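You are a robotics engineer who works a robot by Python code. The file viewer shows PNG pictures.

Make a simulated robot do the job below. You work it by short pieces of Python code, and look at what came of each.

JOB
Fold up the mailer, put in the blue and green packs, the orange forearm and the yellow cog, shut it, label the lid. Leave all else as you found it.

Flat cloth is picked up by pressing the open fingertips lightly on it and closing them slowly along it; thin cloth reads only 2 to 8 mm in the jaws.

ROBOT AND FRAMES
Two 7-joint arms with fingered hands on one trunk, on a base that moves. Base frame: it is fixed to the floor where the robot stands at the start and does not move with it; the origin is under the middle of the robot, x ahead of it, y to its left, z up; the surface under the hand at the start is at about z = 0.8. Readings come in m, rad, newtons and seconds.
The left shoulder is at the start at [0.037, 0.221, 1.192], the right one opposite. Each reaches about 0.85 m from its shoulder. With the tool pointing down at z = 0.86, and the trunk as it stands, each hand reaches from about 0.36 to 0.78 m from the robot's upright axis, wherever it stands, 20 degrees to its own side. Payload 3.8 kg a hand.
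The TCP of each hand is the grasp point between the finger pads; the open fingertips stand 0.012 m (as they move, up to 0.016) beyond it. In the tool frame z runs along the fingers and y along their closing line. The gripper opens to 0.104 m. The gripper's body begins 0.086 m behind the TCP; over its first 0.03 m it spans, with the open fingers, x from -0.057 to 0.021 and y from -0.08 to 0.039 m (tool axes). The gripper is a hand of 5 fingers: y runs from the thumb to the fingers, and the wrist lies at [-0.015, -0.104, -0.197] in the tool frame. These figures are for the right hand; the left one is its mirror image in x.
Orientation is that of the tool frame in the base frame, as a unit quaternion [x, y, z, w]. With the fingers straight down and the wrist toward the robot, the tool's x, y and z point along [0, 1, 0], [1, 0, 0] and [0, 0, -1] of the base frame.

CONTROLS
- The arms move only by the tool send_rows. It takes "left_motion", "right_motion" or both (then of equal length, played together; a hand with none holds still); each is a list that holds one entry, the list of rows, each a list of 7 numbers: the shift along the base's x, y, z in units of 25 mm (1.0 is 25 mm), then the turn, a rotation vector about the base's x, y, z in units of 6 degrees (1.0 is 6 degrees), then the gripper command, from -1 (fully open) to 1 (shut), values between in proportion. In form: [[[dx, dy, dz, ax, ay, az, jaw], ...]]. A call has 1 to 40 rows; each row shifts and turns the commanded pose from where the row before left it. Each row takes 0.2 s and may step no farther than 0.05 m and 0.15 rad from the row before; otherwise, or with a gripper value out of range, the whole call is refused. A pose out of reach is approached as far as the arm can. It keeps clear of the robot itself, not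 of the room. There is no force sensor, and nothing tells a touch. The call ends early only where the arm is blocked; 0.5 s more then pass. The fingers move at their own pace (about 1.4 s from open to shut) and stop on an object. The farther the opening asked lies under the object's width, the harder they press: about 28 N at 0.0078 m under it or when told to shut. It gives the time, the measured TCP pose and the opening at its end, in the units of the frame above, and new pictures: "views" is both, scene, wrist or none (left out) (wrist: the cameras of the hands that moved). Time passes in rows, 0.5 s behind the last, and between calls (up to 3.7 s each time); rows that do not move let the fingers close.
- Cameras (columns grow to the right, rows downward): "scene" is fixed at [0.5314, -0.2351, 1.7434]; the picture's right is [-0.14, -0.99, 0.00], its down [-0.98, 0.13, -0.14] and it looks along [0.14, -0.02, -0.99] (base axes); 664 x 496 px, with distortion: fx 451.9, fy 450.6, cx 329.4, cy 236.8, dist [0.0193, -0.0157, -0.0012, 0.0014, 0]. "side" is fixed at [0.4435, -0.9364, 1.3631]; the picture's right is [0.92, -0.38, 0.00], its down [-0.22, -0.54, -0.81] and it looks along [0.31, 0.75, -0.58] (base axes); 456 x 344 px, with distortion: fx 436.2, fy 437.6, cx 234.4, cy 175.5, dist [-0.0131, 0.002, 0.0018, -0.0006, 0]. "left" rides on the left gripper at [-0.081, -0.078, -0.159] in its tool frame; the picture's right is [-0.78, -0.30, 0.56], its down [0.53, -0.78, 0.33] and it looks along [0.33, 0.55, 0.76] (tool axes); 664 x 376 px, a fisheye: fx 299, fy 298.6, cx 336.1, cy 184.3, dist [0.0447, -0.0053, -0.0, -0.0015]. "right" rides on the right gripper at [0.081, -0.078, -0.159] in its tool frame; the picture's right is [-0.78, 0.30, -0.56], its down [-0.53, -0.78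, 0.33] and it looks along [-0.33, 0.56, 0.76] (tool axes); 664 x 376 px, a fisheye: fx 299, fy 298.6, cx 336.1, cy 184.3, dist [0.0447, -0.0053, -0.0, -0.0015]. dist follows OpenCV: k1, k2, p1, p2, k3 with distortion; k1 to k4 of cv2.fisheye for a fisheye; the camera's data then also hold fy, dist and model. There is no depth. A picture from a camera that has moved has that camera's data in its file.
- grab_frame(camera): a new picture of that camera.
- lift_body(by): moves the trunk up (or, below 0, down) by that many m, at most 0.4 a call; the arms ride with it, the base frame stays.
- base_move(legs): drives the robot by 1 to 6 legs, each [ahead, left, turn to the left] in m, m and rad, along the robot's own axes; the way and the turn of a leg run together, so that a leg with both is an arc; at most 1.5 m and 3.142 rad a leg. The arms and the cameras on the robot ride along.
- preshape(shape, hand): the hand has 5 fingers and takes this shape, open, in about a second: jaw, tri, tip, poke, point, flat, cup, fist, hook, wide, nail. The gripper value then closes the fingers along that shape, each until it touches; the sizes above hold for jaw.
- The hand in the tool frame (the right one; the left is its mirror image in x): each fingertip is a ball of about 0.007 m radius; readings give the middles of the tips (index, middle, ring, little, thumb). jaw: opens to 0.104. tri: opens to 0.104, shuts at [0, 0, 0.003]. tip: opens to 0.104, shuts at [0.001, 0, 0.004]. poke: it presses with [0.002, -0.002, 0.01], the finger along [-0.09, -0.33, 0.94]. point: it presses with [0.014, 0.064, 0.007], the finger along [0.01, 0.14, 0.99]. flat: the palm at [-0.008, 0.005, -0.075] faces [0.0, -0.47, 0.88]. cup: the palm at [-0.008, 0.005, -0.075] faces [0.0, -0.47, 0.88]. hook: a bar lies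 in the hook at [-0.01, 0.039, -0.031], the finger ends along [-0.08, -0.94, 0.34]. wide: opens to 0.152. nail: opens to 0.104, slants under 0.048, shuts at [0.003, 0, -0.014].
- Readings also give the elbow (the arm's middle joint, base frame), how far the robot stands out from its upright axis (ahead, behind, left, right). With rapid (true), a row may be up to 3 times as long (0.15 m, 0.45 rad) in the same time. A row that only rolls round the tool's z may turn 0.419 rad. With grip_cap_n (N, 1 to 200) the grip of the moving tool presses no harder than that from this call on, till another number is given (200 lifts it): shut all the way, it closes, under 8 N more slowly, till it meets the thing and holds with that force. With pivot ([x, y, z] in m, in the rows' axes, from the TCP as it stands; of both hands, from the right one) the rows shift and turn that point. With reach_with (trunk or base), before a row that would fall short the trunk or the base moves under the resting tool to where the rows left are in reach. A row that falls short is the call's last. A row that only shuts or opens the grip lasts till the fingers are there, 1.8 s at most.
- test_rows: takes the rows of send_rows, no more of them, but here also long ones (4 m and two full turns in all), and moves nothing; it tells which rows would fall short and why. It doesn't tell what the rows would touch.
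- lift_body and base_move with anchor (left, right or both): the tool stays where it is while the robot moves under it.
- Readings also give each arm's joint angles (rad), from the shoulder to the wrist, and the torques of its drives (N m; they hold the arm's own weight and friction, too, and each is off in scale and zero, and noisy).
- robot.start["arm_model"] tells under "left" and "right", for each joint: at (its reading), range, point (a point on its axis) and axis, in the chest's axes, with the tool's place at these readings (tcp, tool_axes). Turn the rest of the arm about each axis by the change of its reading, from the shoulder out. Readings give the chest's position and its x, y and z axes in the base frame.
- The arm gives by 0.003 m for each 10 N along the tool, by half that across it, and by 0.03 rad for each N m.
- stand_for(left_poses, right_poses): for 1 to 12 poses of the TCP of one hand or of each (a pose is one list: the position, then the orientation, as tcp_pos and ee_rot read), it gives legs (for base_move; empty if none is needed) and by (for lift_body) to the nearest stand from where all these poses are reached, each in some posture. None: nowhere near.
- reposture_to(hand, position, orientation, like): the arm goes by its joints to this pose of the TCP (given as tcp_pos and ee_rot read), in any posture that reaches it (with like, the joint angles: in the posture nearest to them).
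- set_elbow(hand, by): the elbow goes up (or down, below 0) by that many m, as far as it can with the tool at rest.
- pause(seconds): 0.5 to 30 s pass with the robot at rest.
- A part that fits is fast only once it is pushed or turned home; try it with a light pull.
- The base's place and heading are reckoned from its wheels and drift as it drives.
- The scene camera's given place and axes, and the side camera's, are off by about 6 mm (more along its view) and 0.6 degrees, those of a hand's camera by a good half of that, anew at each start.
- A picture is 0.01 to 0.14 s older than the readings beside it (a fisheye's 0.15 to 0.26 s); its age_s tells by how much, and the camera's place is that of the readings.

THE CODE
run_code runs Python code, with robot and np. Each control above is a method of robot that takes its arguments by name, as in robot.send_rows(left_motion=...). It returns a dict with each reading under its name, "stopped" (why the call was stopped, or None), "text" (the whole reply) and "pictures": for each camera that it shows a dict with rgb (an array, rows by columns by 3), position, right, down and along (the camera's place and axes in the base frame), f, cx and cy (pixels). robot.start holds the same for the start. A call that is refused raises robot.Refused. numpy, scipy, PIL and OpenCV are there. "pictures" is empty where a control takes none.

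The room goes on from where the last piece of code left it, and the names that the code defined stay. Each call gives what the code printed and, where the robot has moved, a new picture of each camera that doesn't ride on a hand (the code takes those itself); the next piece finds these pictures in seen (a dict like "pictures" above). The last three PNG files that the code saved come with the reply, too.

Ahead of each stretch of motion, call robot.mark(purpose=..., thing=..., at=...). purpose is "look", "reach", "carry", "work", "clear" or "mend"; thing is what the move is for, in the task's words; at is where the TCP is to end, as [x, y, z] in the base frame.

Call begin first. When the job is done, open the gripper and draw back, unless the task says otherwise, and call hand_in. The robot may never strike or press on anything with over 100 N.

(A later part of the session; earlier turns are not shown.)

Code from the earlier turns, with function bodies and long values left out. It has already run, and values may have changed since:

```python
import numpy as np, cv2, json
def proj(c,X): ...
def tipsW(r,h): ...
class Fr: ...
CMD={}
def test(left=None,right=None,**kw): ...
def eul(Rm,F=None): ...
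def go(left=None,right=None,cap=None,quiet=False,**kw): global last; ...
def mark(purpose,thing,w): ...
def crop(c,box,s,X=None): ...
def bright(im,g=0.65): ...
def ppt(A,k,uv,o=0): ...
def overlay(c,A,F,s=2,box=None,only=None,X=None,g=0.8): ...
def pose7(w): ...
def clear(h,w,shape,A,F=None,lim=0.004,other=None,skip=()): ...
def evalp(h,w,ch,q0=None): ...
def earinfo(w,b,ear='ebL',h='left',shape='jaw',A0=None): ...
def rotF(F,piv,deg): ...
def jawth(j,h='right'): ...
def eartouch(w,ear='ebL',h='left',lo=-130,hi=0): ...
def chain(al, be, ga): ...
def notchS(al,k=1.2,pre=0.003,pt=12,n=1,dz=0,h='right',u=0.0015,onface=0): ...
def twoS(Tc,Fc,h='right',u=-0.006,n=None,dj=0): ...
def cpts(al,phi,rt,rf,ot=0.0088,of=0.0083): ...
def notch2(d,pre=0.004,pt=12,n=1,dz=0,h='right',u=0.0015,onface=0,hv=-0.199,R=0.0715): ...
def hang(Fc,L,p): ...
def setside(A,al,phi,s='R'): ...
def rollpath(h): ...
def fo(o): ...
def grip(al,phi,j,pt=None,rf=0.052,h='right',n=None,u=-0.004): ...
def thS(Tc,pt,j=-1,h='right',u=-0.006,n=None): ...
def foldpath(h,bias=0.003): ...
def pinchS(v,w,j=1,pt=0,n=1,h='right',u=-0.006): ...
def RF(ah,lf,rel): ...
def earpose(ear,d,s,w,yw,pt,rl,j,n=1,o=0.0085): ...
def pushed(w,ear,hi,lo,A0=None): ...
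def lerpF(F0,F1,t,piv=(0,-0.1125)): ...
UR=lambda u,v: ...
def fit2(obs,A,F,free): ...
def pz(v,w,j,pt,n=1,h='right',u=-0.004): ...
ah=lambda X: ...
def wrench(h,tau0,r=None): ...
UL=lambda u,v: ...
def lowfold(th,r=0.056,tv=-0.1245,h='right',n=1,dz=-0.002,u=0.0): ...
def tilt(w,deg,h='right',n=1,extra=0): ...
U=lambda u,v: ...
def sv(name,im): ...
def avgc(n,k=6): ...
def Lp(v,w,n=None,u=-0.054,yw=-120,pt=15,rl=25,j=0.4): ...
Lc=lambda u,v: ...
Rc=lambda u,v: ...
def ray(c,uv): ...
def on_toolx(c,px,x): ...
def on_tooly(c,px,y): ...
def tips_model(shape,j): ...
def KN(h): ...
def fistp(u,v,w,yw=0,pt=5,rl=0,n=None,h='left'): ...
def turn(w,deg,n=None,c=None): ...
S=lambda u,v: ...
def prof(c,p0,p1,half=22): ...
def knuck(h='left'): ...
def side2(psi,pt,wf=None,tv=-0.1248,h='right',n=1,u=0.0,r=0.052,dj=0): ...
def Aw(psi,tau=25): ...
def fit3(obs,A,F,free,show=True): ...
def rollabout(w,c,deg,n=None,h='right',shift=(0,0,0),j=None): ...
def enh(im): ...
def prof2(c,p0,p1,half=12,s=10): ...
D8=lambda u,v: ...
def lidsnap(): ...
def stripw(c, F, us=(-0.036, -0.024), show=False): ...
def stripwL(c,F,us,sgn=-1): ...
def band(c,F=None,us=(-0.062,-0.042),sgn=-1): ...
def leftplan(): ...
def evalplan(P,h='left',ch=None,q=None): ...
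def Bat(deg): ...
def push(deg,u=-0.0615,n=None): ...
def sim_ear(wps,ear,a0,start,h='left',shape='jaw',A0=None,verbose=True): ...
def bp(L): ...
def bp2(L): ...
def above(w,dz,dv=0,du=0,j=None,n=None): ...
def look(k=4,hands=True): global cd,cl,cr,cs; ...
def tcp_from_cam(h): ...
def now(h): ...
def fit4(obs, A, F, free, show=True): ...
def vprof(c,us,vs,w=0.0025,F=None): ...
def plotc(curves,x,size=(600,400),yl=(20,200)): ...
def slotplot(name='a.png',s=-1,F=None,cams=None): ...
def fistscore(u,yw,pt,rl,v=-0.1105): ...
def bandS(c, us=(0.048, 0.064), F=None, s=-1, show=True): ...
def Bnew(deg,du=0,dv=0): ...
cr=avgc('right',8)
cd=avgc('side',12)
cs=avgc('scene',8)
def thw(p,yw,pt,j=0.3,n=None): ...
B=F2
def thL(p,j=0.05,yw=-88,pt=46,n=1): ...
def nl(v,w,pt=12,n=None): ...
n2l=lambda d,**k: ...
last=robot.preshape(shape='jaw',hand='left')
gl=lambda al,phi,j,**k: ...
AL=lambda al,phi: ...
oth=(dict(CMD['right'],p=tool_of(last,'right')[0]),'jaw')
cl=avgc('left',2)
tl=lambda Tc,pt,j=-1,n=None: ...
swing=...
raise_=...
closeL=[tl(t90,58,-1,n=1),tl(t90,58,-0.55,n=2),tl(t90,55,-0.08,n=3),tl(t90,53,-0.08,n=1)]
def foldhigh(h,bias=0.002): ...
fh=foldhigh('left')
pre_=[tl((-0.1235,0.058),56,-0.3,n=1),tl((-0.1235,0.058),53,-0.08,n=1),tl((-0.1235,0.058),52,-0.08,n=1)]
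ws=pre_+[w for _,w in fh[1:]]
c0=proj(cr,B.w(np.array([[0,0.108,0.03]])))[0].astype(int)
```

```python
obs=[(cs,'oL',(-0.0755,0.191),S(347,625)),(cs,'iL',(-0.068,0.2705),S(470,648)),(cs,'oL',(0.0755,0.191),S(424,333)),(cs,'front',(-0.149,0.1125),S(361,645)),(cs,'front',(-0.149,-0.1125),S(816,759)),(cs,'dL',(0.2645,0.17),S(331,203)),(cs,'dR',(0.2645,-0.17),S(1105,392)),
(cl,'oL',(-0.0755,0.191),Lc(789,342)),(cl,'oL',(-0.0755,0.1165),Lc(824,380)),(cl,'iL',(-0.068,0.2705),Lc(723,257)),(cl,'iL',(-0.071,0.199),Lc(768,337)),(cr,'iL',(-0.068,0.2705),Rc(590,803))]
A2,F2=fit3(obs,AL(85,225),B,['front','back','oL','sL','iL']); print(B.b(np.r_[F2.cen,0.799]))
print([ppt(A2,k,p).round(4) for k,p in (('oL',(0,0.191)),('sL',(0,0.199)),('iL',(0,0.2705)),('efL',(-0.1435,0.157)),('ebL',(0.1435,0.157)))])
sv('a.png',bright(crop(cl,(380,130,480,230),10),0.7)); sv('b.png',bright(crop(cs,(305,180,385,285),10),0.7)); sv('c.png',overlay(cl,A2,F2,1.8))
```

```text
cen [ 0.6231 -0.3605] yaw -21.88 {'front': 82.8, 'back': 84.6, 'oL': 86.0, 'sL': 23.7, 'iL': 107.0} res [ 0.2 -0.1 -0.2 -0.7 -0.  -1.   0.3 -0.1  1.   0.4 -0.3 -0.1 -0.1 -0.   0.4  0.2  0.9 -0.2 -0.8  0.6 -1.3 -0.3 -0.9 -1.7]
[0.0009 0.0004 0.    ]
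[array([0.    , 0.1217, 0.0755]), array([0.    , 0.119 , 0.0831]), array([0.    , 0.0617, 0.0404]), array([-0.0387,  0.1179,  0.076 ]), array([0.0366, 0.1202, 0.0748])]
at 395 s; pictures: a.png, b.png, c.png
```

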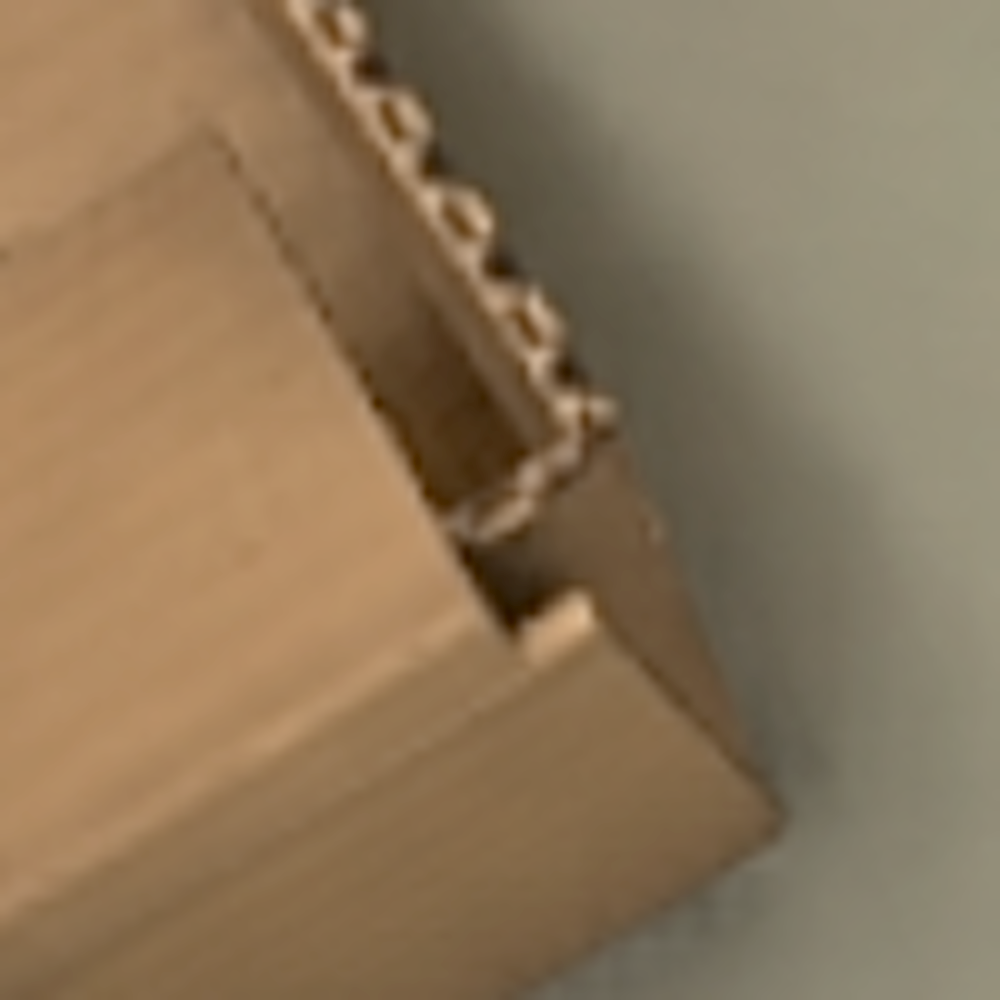

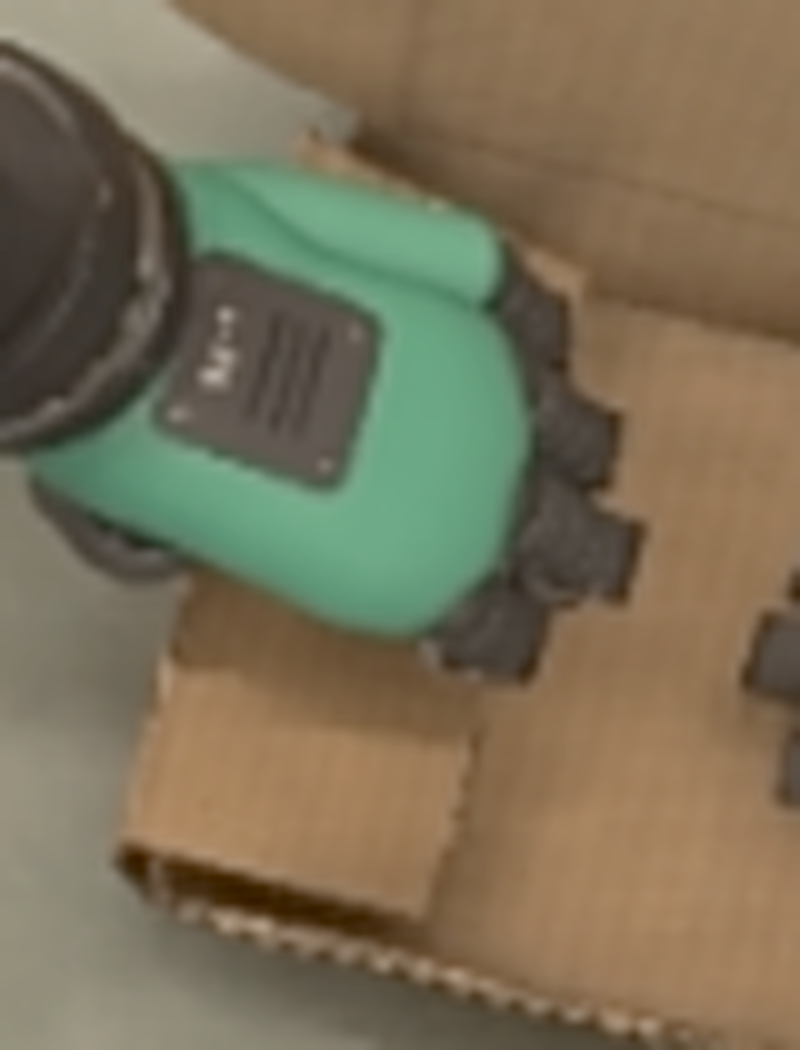

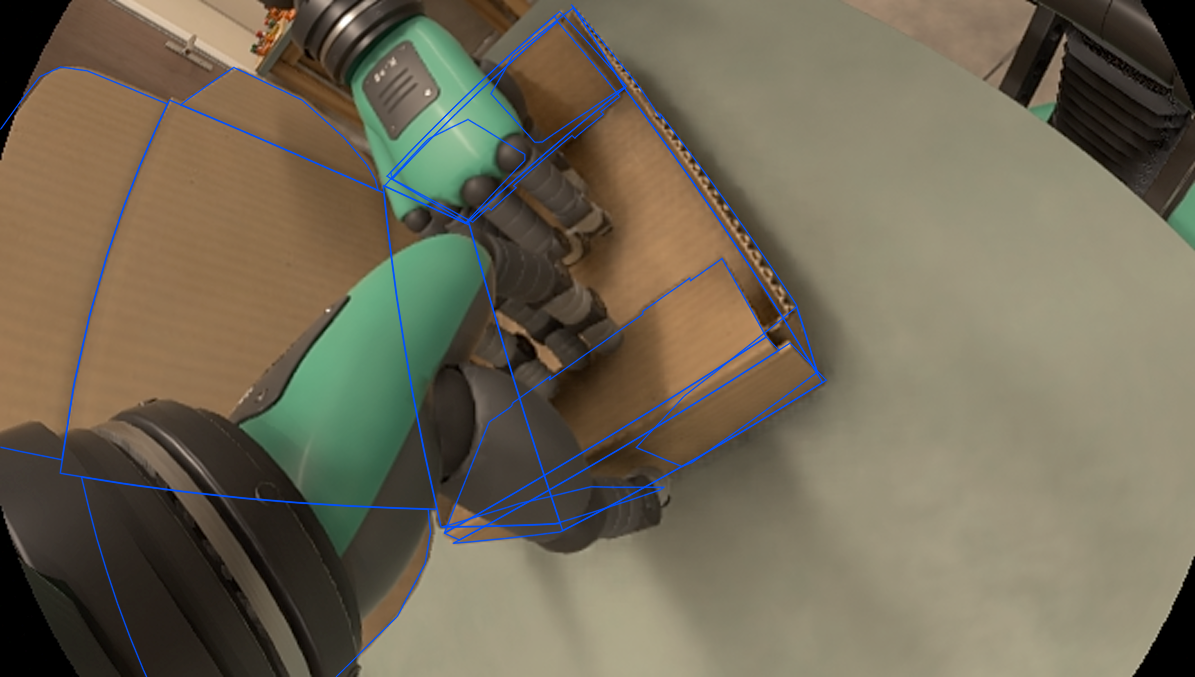

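```python
B=Fr(B.w((0.0005,0.0002,0))[:2],B.yaw)
fp=foldpath('left',bias=0.003)
for _,w in fp: w['p']=w['p']+B.R@np.array([0.002,0,0])
fix=[tl((-0.128,0.058),6,0.24,n=1),tl((-0.1225,0.054),14,0.2,n=2),tl((-0.1220,0.051),16,0.2,n=1)]
mark('mend','mailer: left outer wall upright, then fold the inner wall on',fp[9][1])
go(left=fix+[dict(w,n=2) for _,w in fp[6:10]],cap=12)
look(4)
```

```text
t 397.9 13 rows
left jaw tcp [-0.0045  0.1056  0.0473] ypr [-89.9   6.1   0.1] err mm [-0.5  2.6  2.4] deg [-0.1 -0.1  0.1] w 0.0344
   idx [-0.0106  0.0828  0.0473] mid [0.0064 0.0802 0.0473] thumb [-0.0056  0.1228  0.0448] | tool idx [-0.0062, 0.0226, 0.0024] th [-0.0011, -0.0174, 0.0007]
   q [1.079, 0.62, -1.187, 1.417, 1.78, -1.141, -1.154] tau [11.81, -1.92, 4.49, 2.92, 0.91, 0.75, 0.03] elbow [-0.28  0.39  0.26]
at 398 s; pictures: scene, side, a.png, b.png, c.png
```

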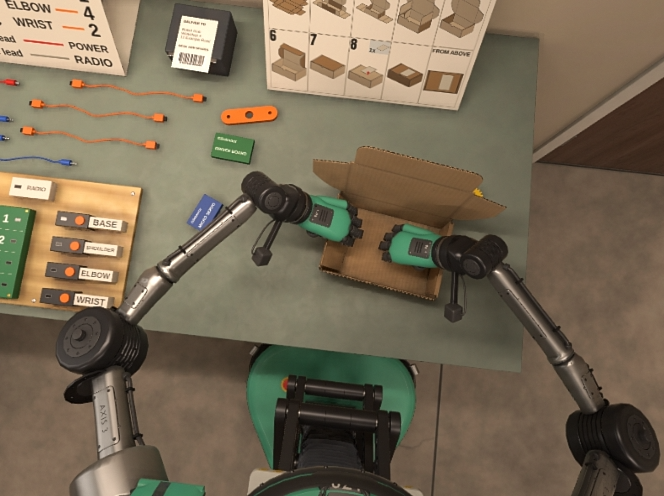

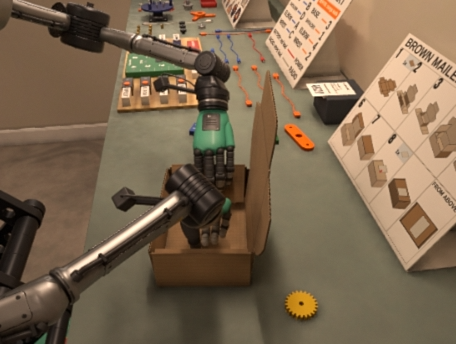

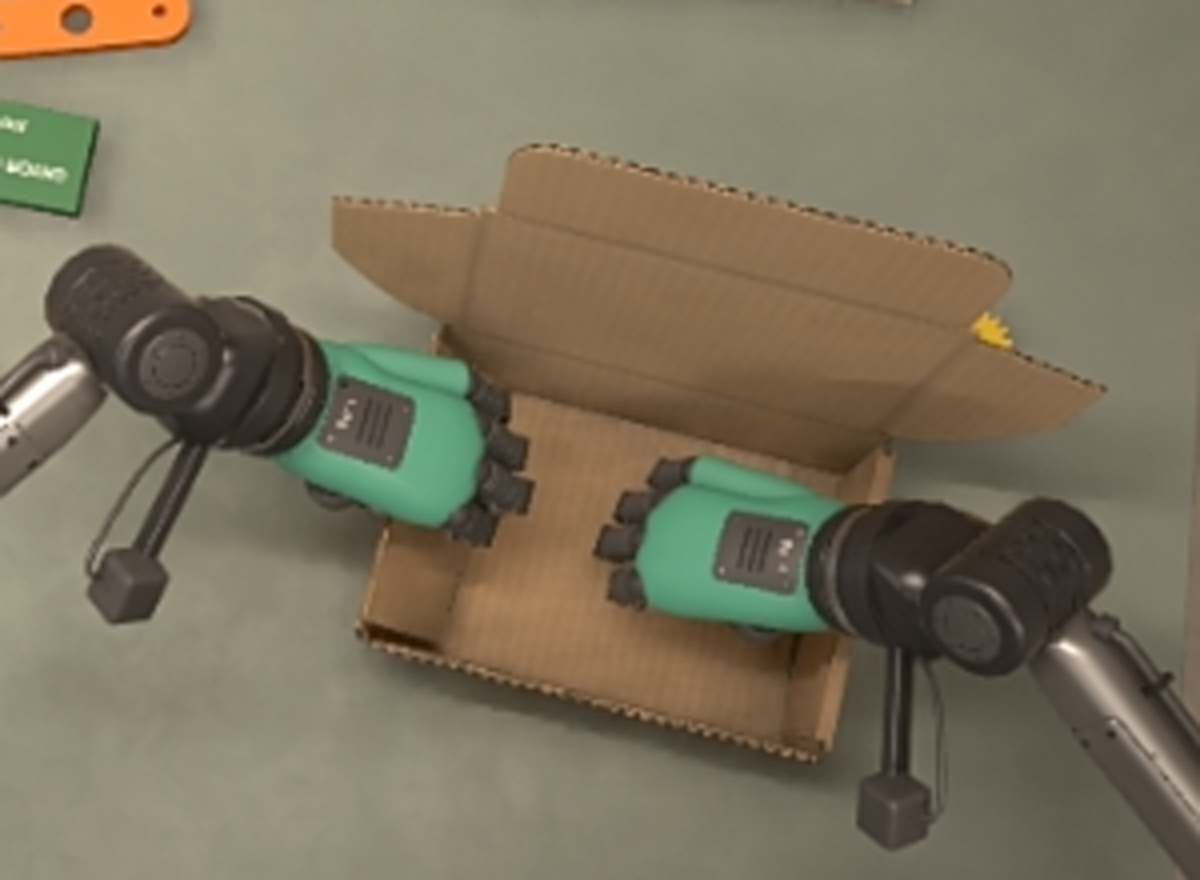

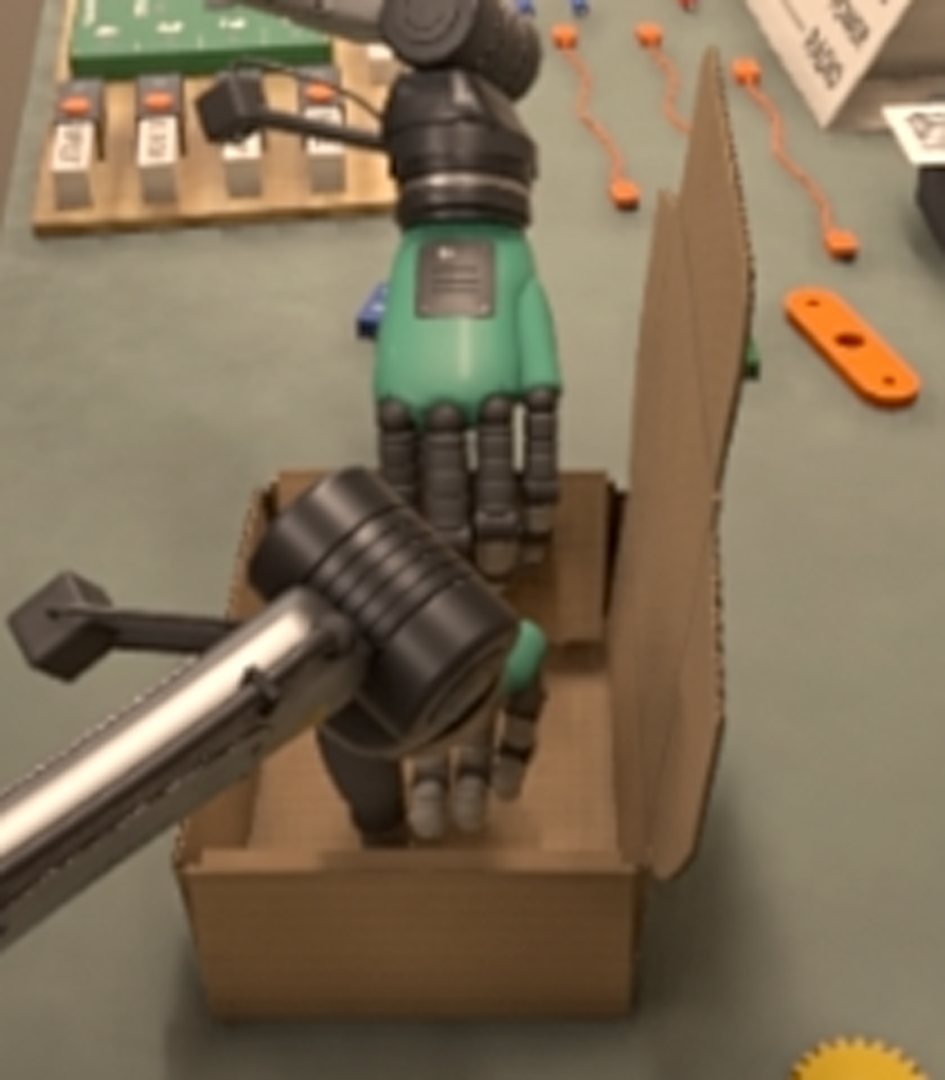

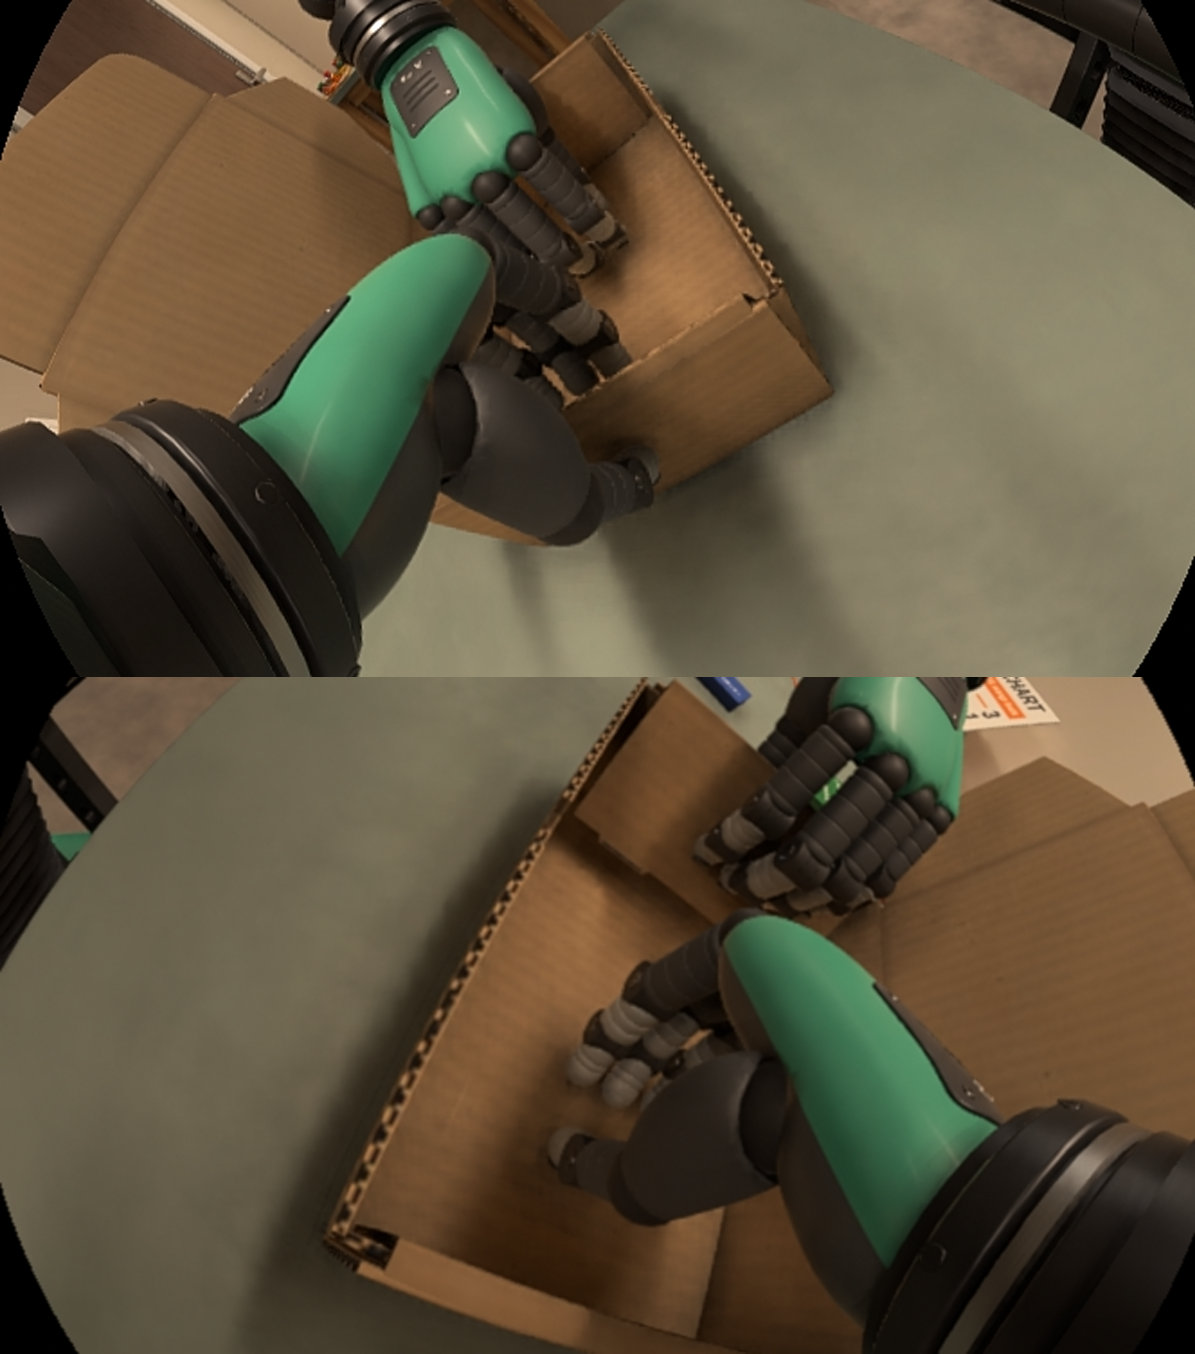

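```python
mark('work','mailer: fold the left inner wall down against the ears',fp[-1][1])
go(left=[dict(w,n=2) for _,w in fp[10:13]]+[pz(-0.1118,0.038,0.82,-1,h='left',n=2)],cap=12)
look(6)
c0=proj(cr,B.w(np.array([[0,0.108,0.03]])))[0].astype(int)
sv('b.png',bright(crop(cr,(c0[0]-100,max(0,c0[1]-75),c0[0]+100,max(0,c0[1]-75)+150),6),0.6))
```

```text
t 400.0 8 rows
left jaw tcp [-0.0045  0.1104  0.0446] ypr [-90.   -0.2   0.2] err mm [-0.5 -1.3  2.6] deg [-0.8 -0.2 -0. ] w 0.0269
   idx [-0.0111  0.0892  0.0412] mid [0.0061 0.0885 0.0415] thumb [-0.0047  0.1229  0.0444] | tool idx [-0.0066, 0.0212, 0.0033] th [-0.0002, -0.0125, 0.0002]
   q [1.143, 0.614, -1.262, 1.44, 1.707, -1.15, -1.07] tau [12.74, 2.21, 4.59, 0.25, -0.05, -0.38, 0.03] elbow [-0.27  0.39  0.28]
at 400 s; pictures: scene, side, a.png, c.png, b.png
```

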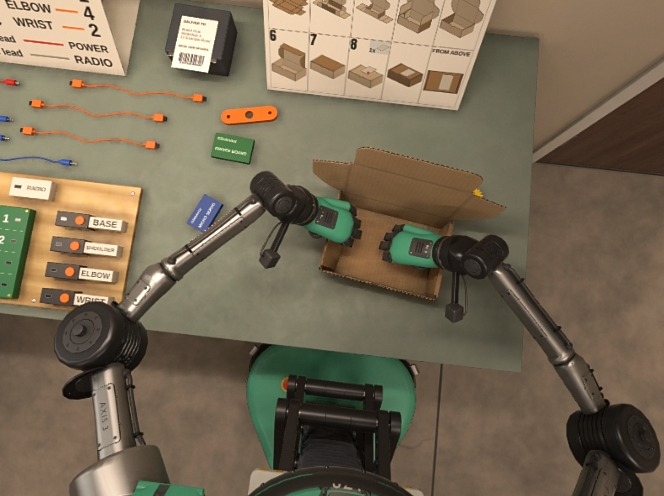

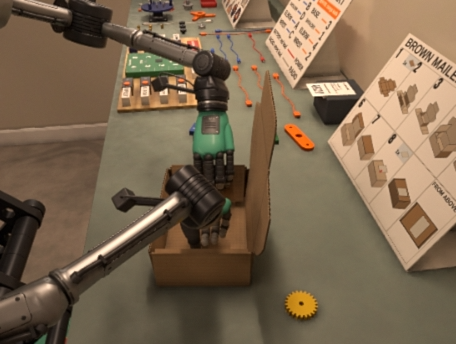

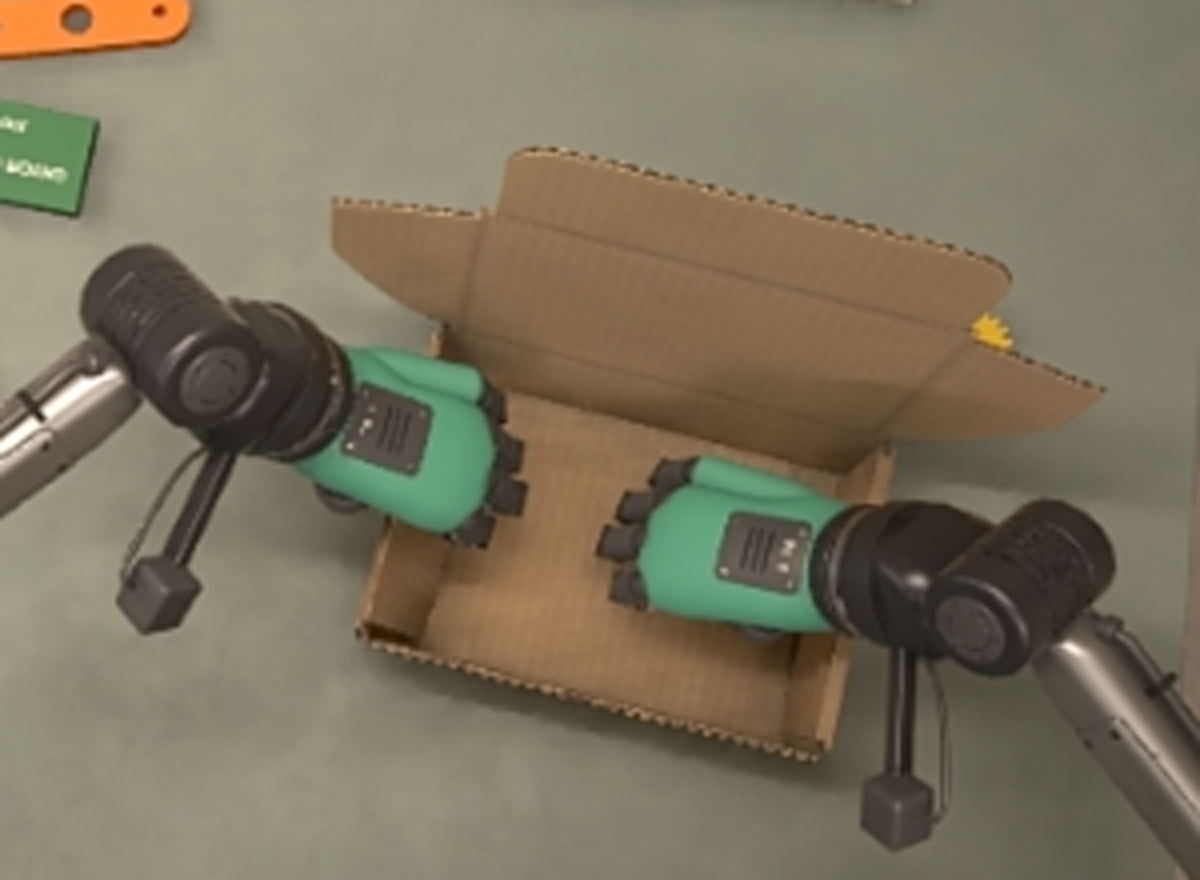

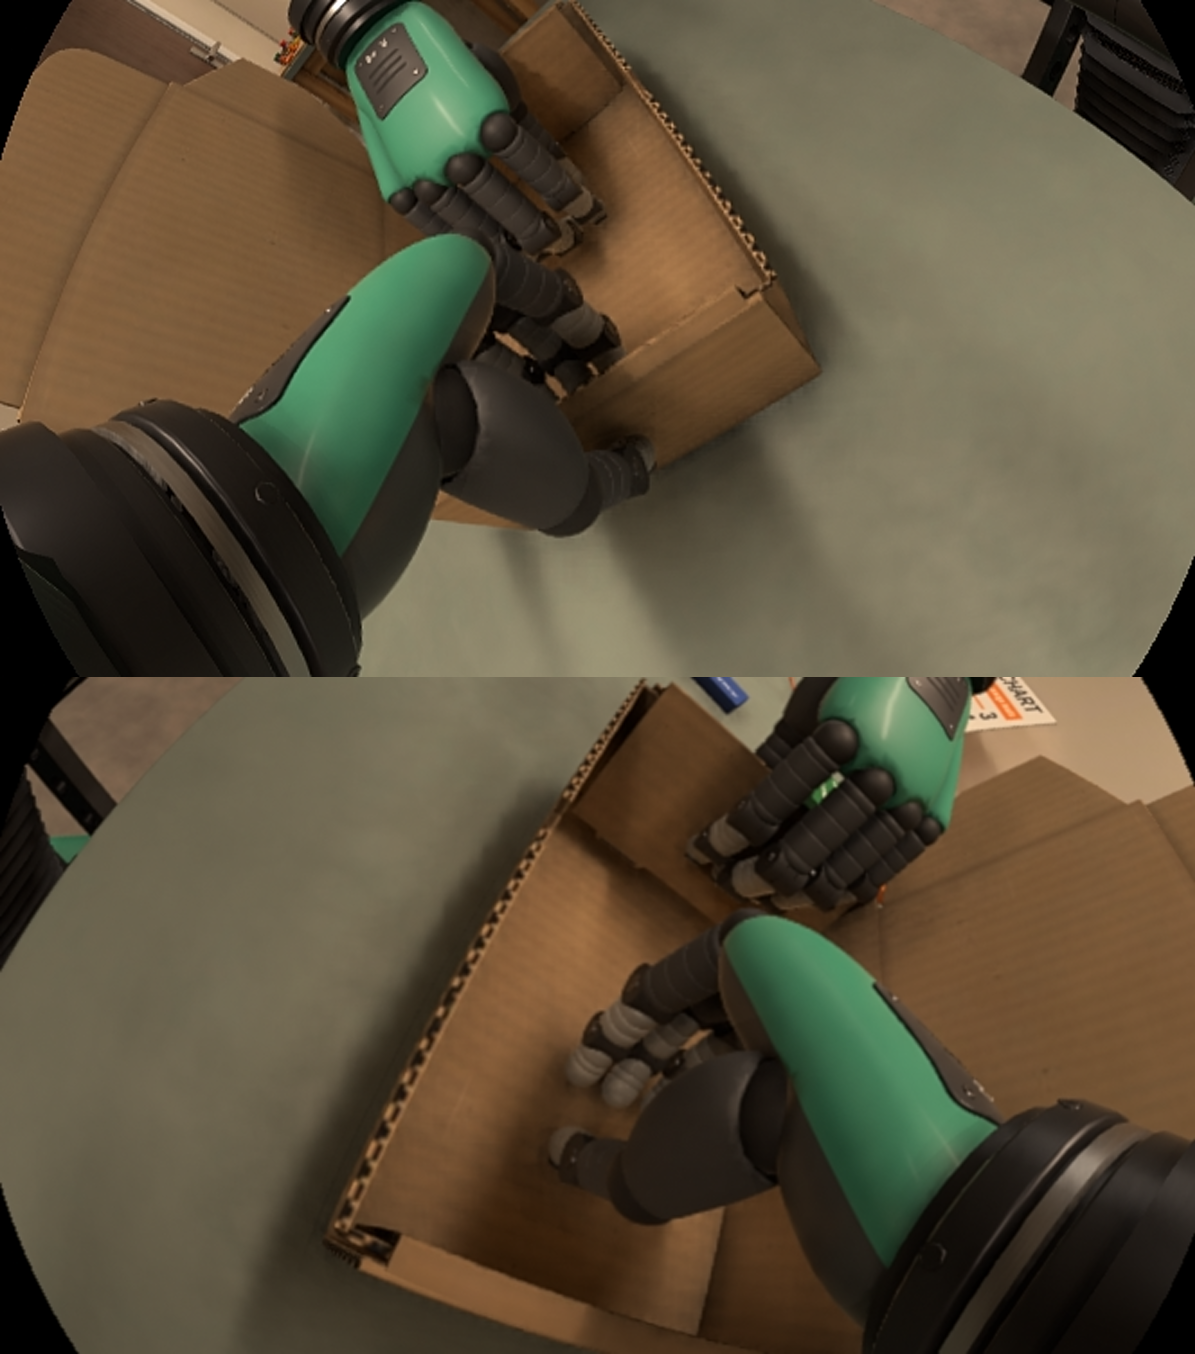

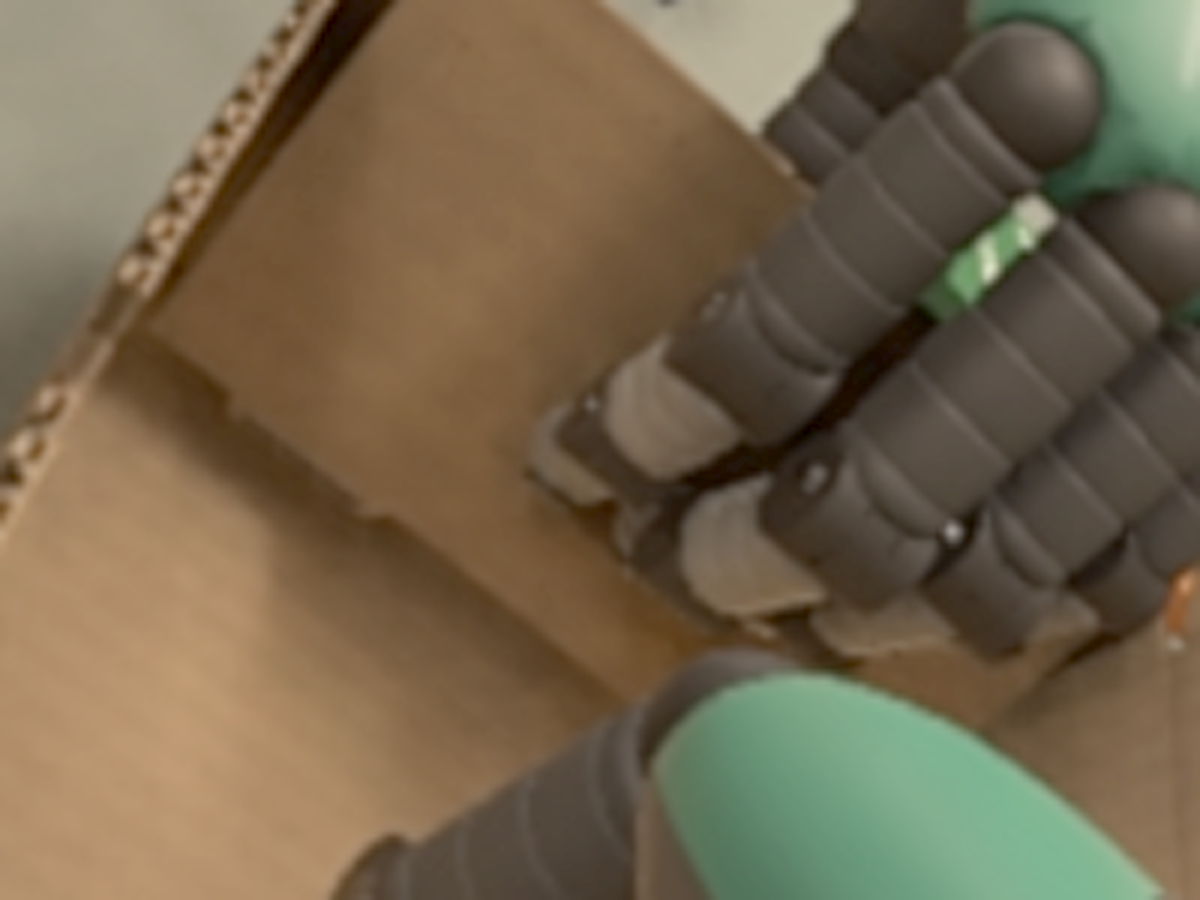

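```python
obs=[(cs,'oL',(-0.0755,0.191),S(357,628)),(cs,'iL',(-0.068,0.2705),S(418,642)),(cs,'front',(-0.149,0.1125),S(362,645)),(cs,'front',(-0.149,-0.1125),S(817,761)),(cs,'dL',(0.2645,0.17),S(332,202)),(cs,'dR',(0.2645,-0.17),S(1106,390)),
(cl,'oL',(-0.0755,0.191),Lc(760,291)),(cl,'oL',(-0.0755,0.1165),Lc(820,372)),(cl,'iL',(-0.071,0.199),Lc(736,286)),(cr,'iL',(-0.068,0.2705),Rc(574,811))]
A2,F2=fit3(obs,AL(90,250),B,['front','back','oL','sL','iL']); print(B.b(np.r_[F2.cen,0.799]))
print([ppt(A2,k,p).round(4) for k,p in (('oL',(0,0.191)),('sL',(0,0.199)),('iL',(0,0.2705)),('efL',(-0.1435,0.157)),('ebL',(0.1435,0.157)))])
sv('a.png',bright(crop(cl,(380,125,470,215),11),0.7)); sv('b.png',bright(crop(cr,(290,0,400,90),10),0.55)); sv('c.png',bright(crop(cd,(160,155,255,210),12),0.6))
```

```text
cen [ 0.6232 -0.3599] yaw -21.96 {'front': 82.6, 'back': 84.3, 'oL': 90.2, 'sL': 81.4, 'iL': 83.1} res [ 0.1 -0.3 -1.2 -1.6 -0.3 -0.1  0.3  0.  -0.7 -0.4 -0.6  0.1  0.1  3.   0.6 -1.  -1.8 -1.8 -3.6 -0. ]
[0.0003 0.0009 0.    ]
[array([0.    , 0.1163, 0.0757]), array([0.    , 0.1084, 0.0769]), array([0.    , 0.0894, 0.0079]), array([-0.0389,  0.1179,  0.0761]), array([0.037 , 0.1202, 0.075 ])]
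at 400 s; pictures: a.png, b.png, c.png
```

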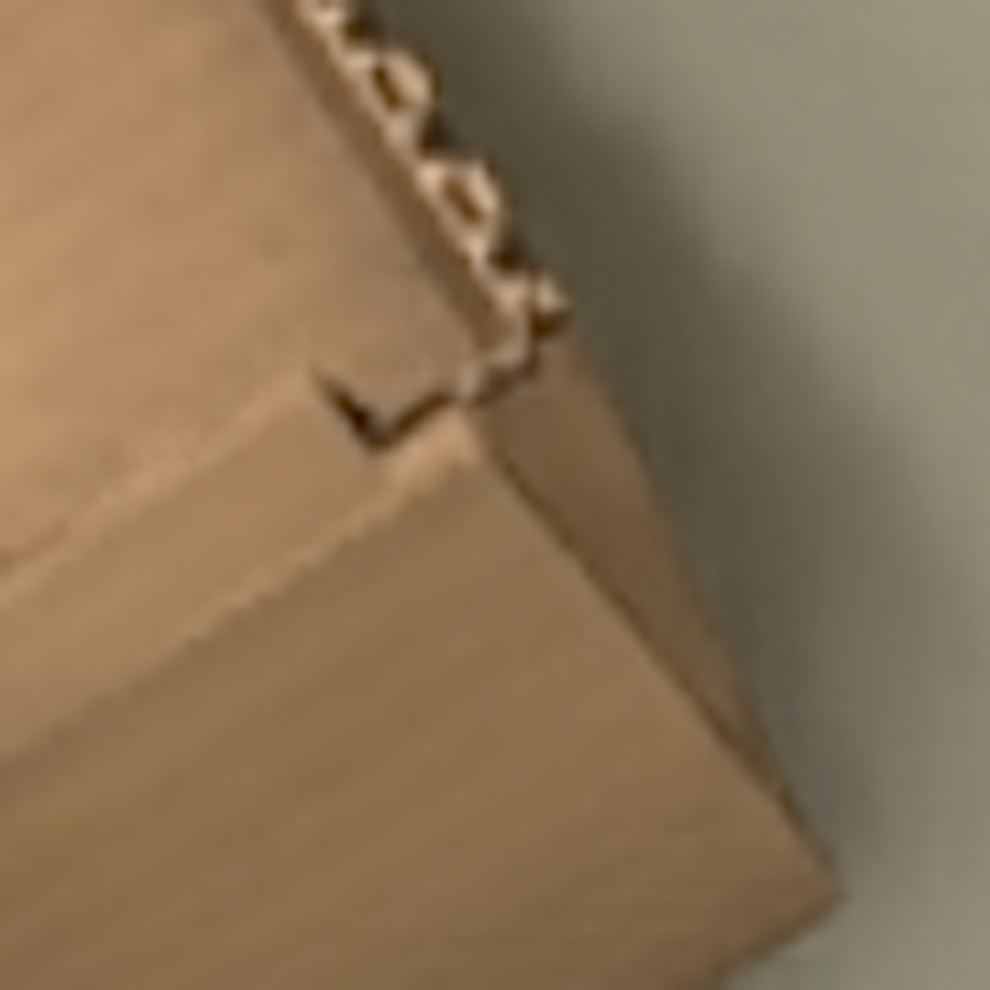

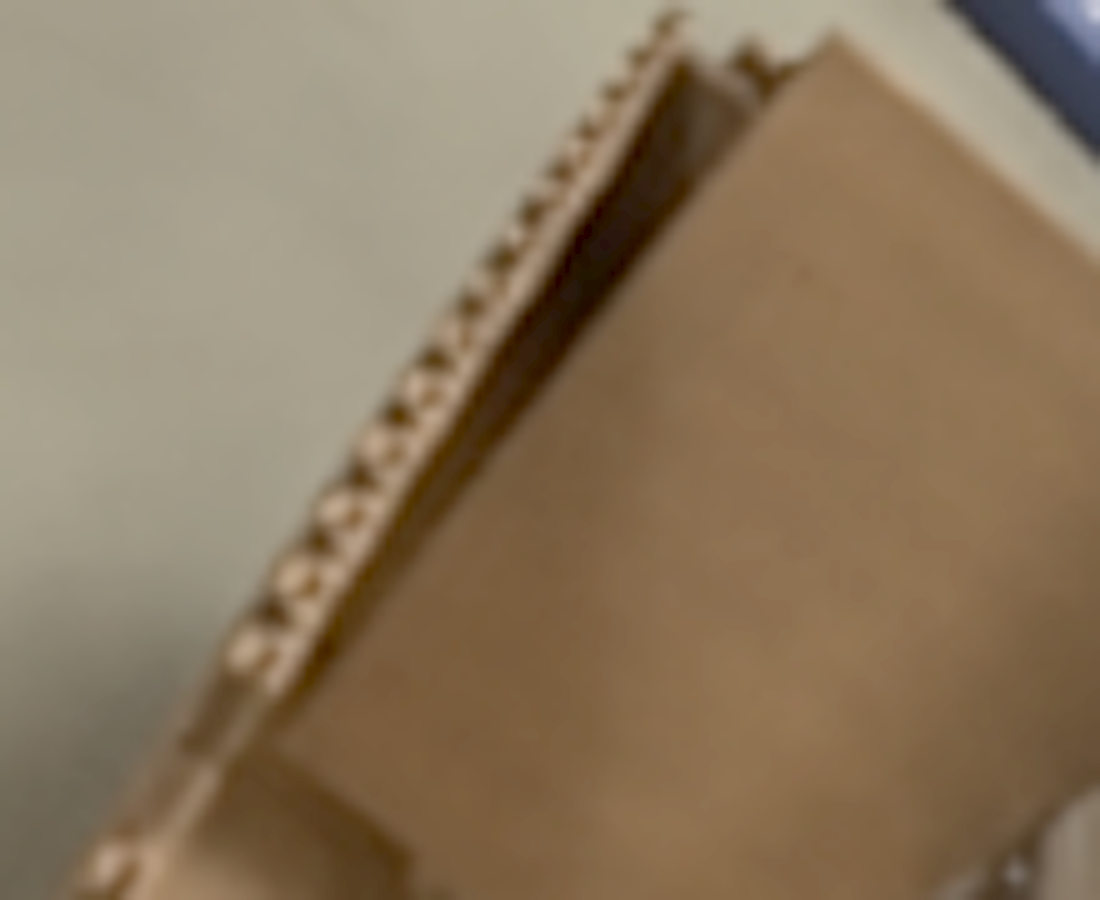

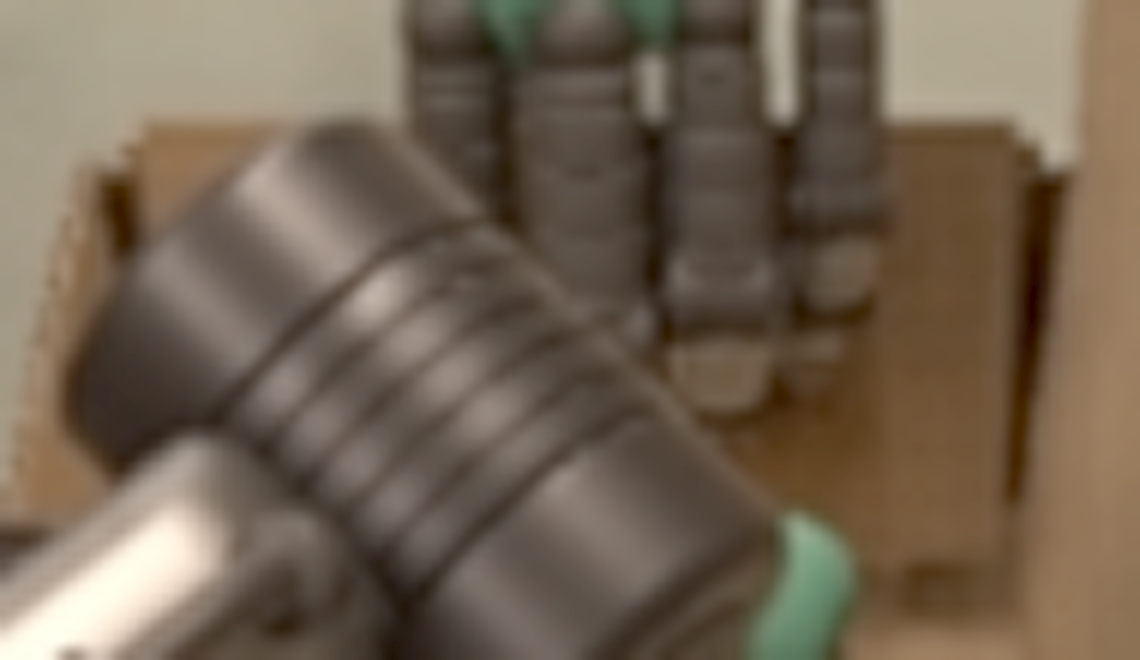

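```python
go(left=[pz(-0.1110,0.036,0.84,-2,h='left',n=1),pz(-0.1112,0.031,0.86,-3,h='left',n=3)],cap=24)
look(6)
sv('b.png',bright(crop(cr,(c0[0]-100,max(0,c0[1]-75),c0[0]+100,max(0,c0[1]-75)+150),6),0.6))
```

```text
t 401.2 4 rows
left jaw tcp [-0.0041  0.1123  0.0417] ypr [-89.9  -2.4   0.2] err mm [-0.1  1.3  6.7] deg [-0.6 -0.2  0.1] w 0.0223
   idx [-0.0099  0.0956  0.0378] mid [0.0065 0.0945 0.0389] thumb [-0.0056  0.1231  0.0413] | tool idx [-0.0058, 0.0168, 0.0032] th [-0.0014, -0.0108, 0.0008]
   q [1.154, 0.602, -1.278, 1.435, 1.676, -1.159, -1.045] tau [8.55, -0.49, 2.3, 0.74, 0.02, 0.63, -0.07] elbow [-0.27  0.38  0.28]
at 401 s; pictures: scene, side, a.png, c.png, b.png
```

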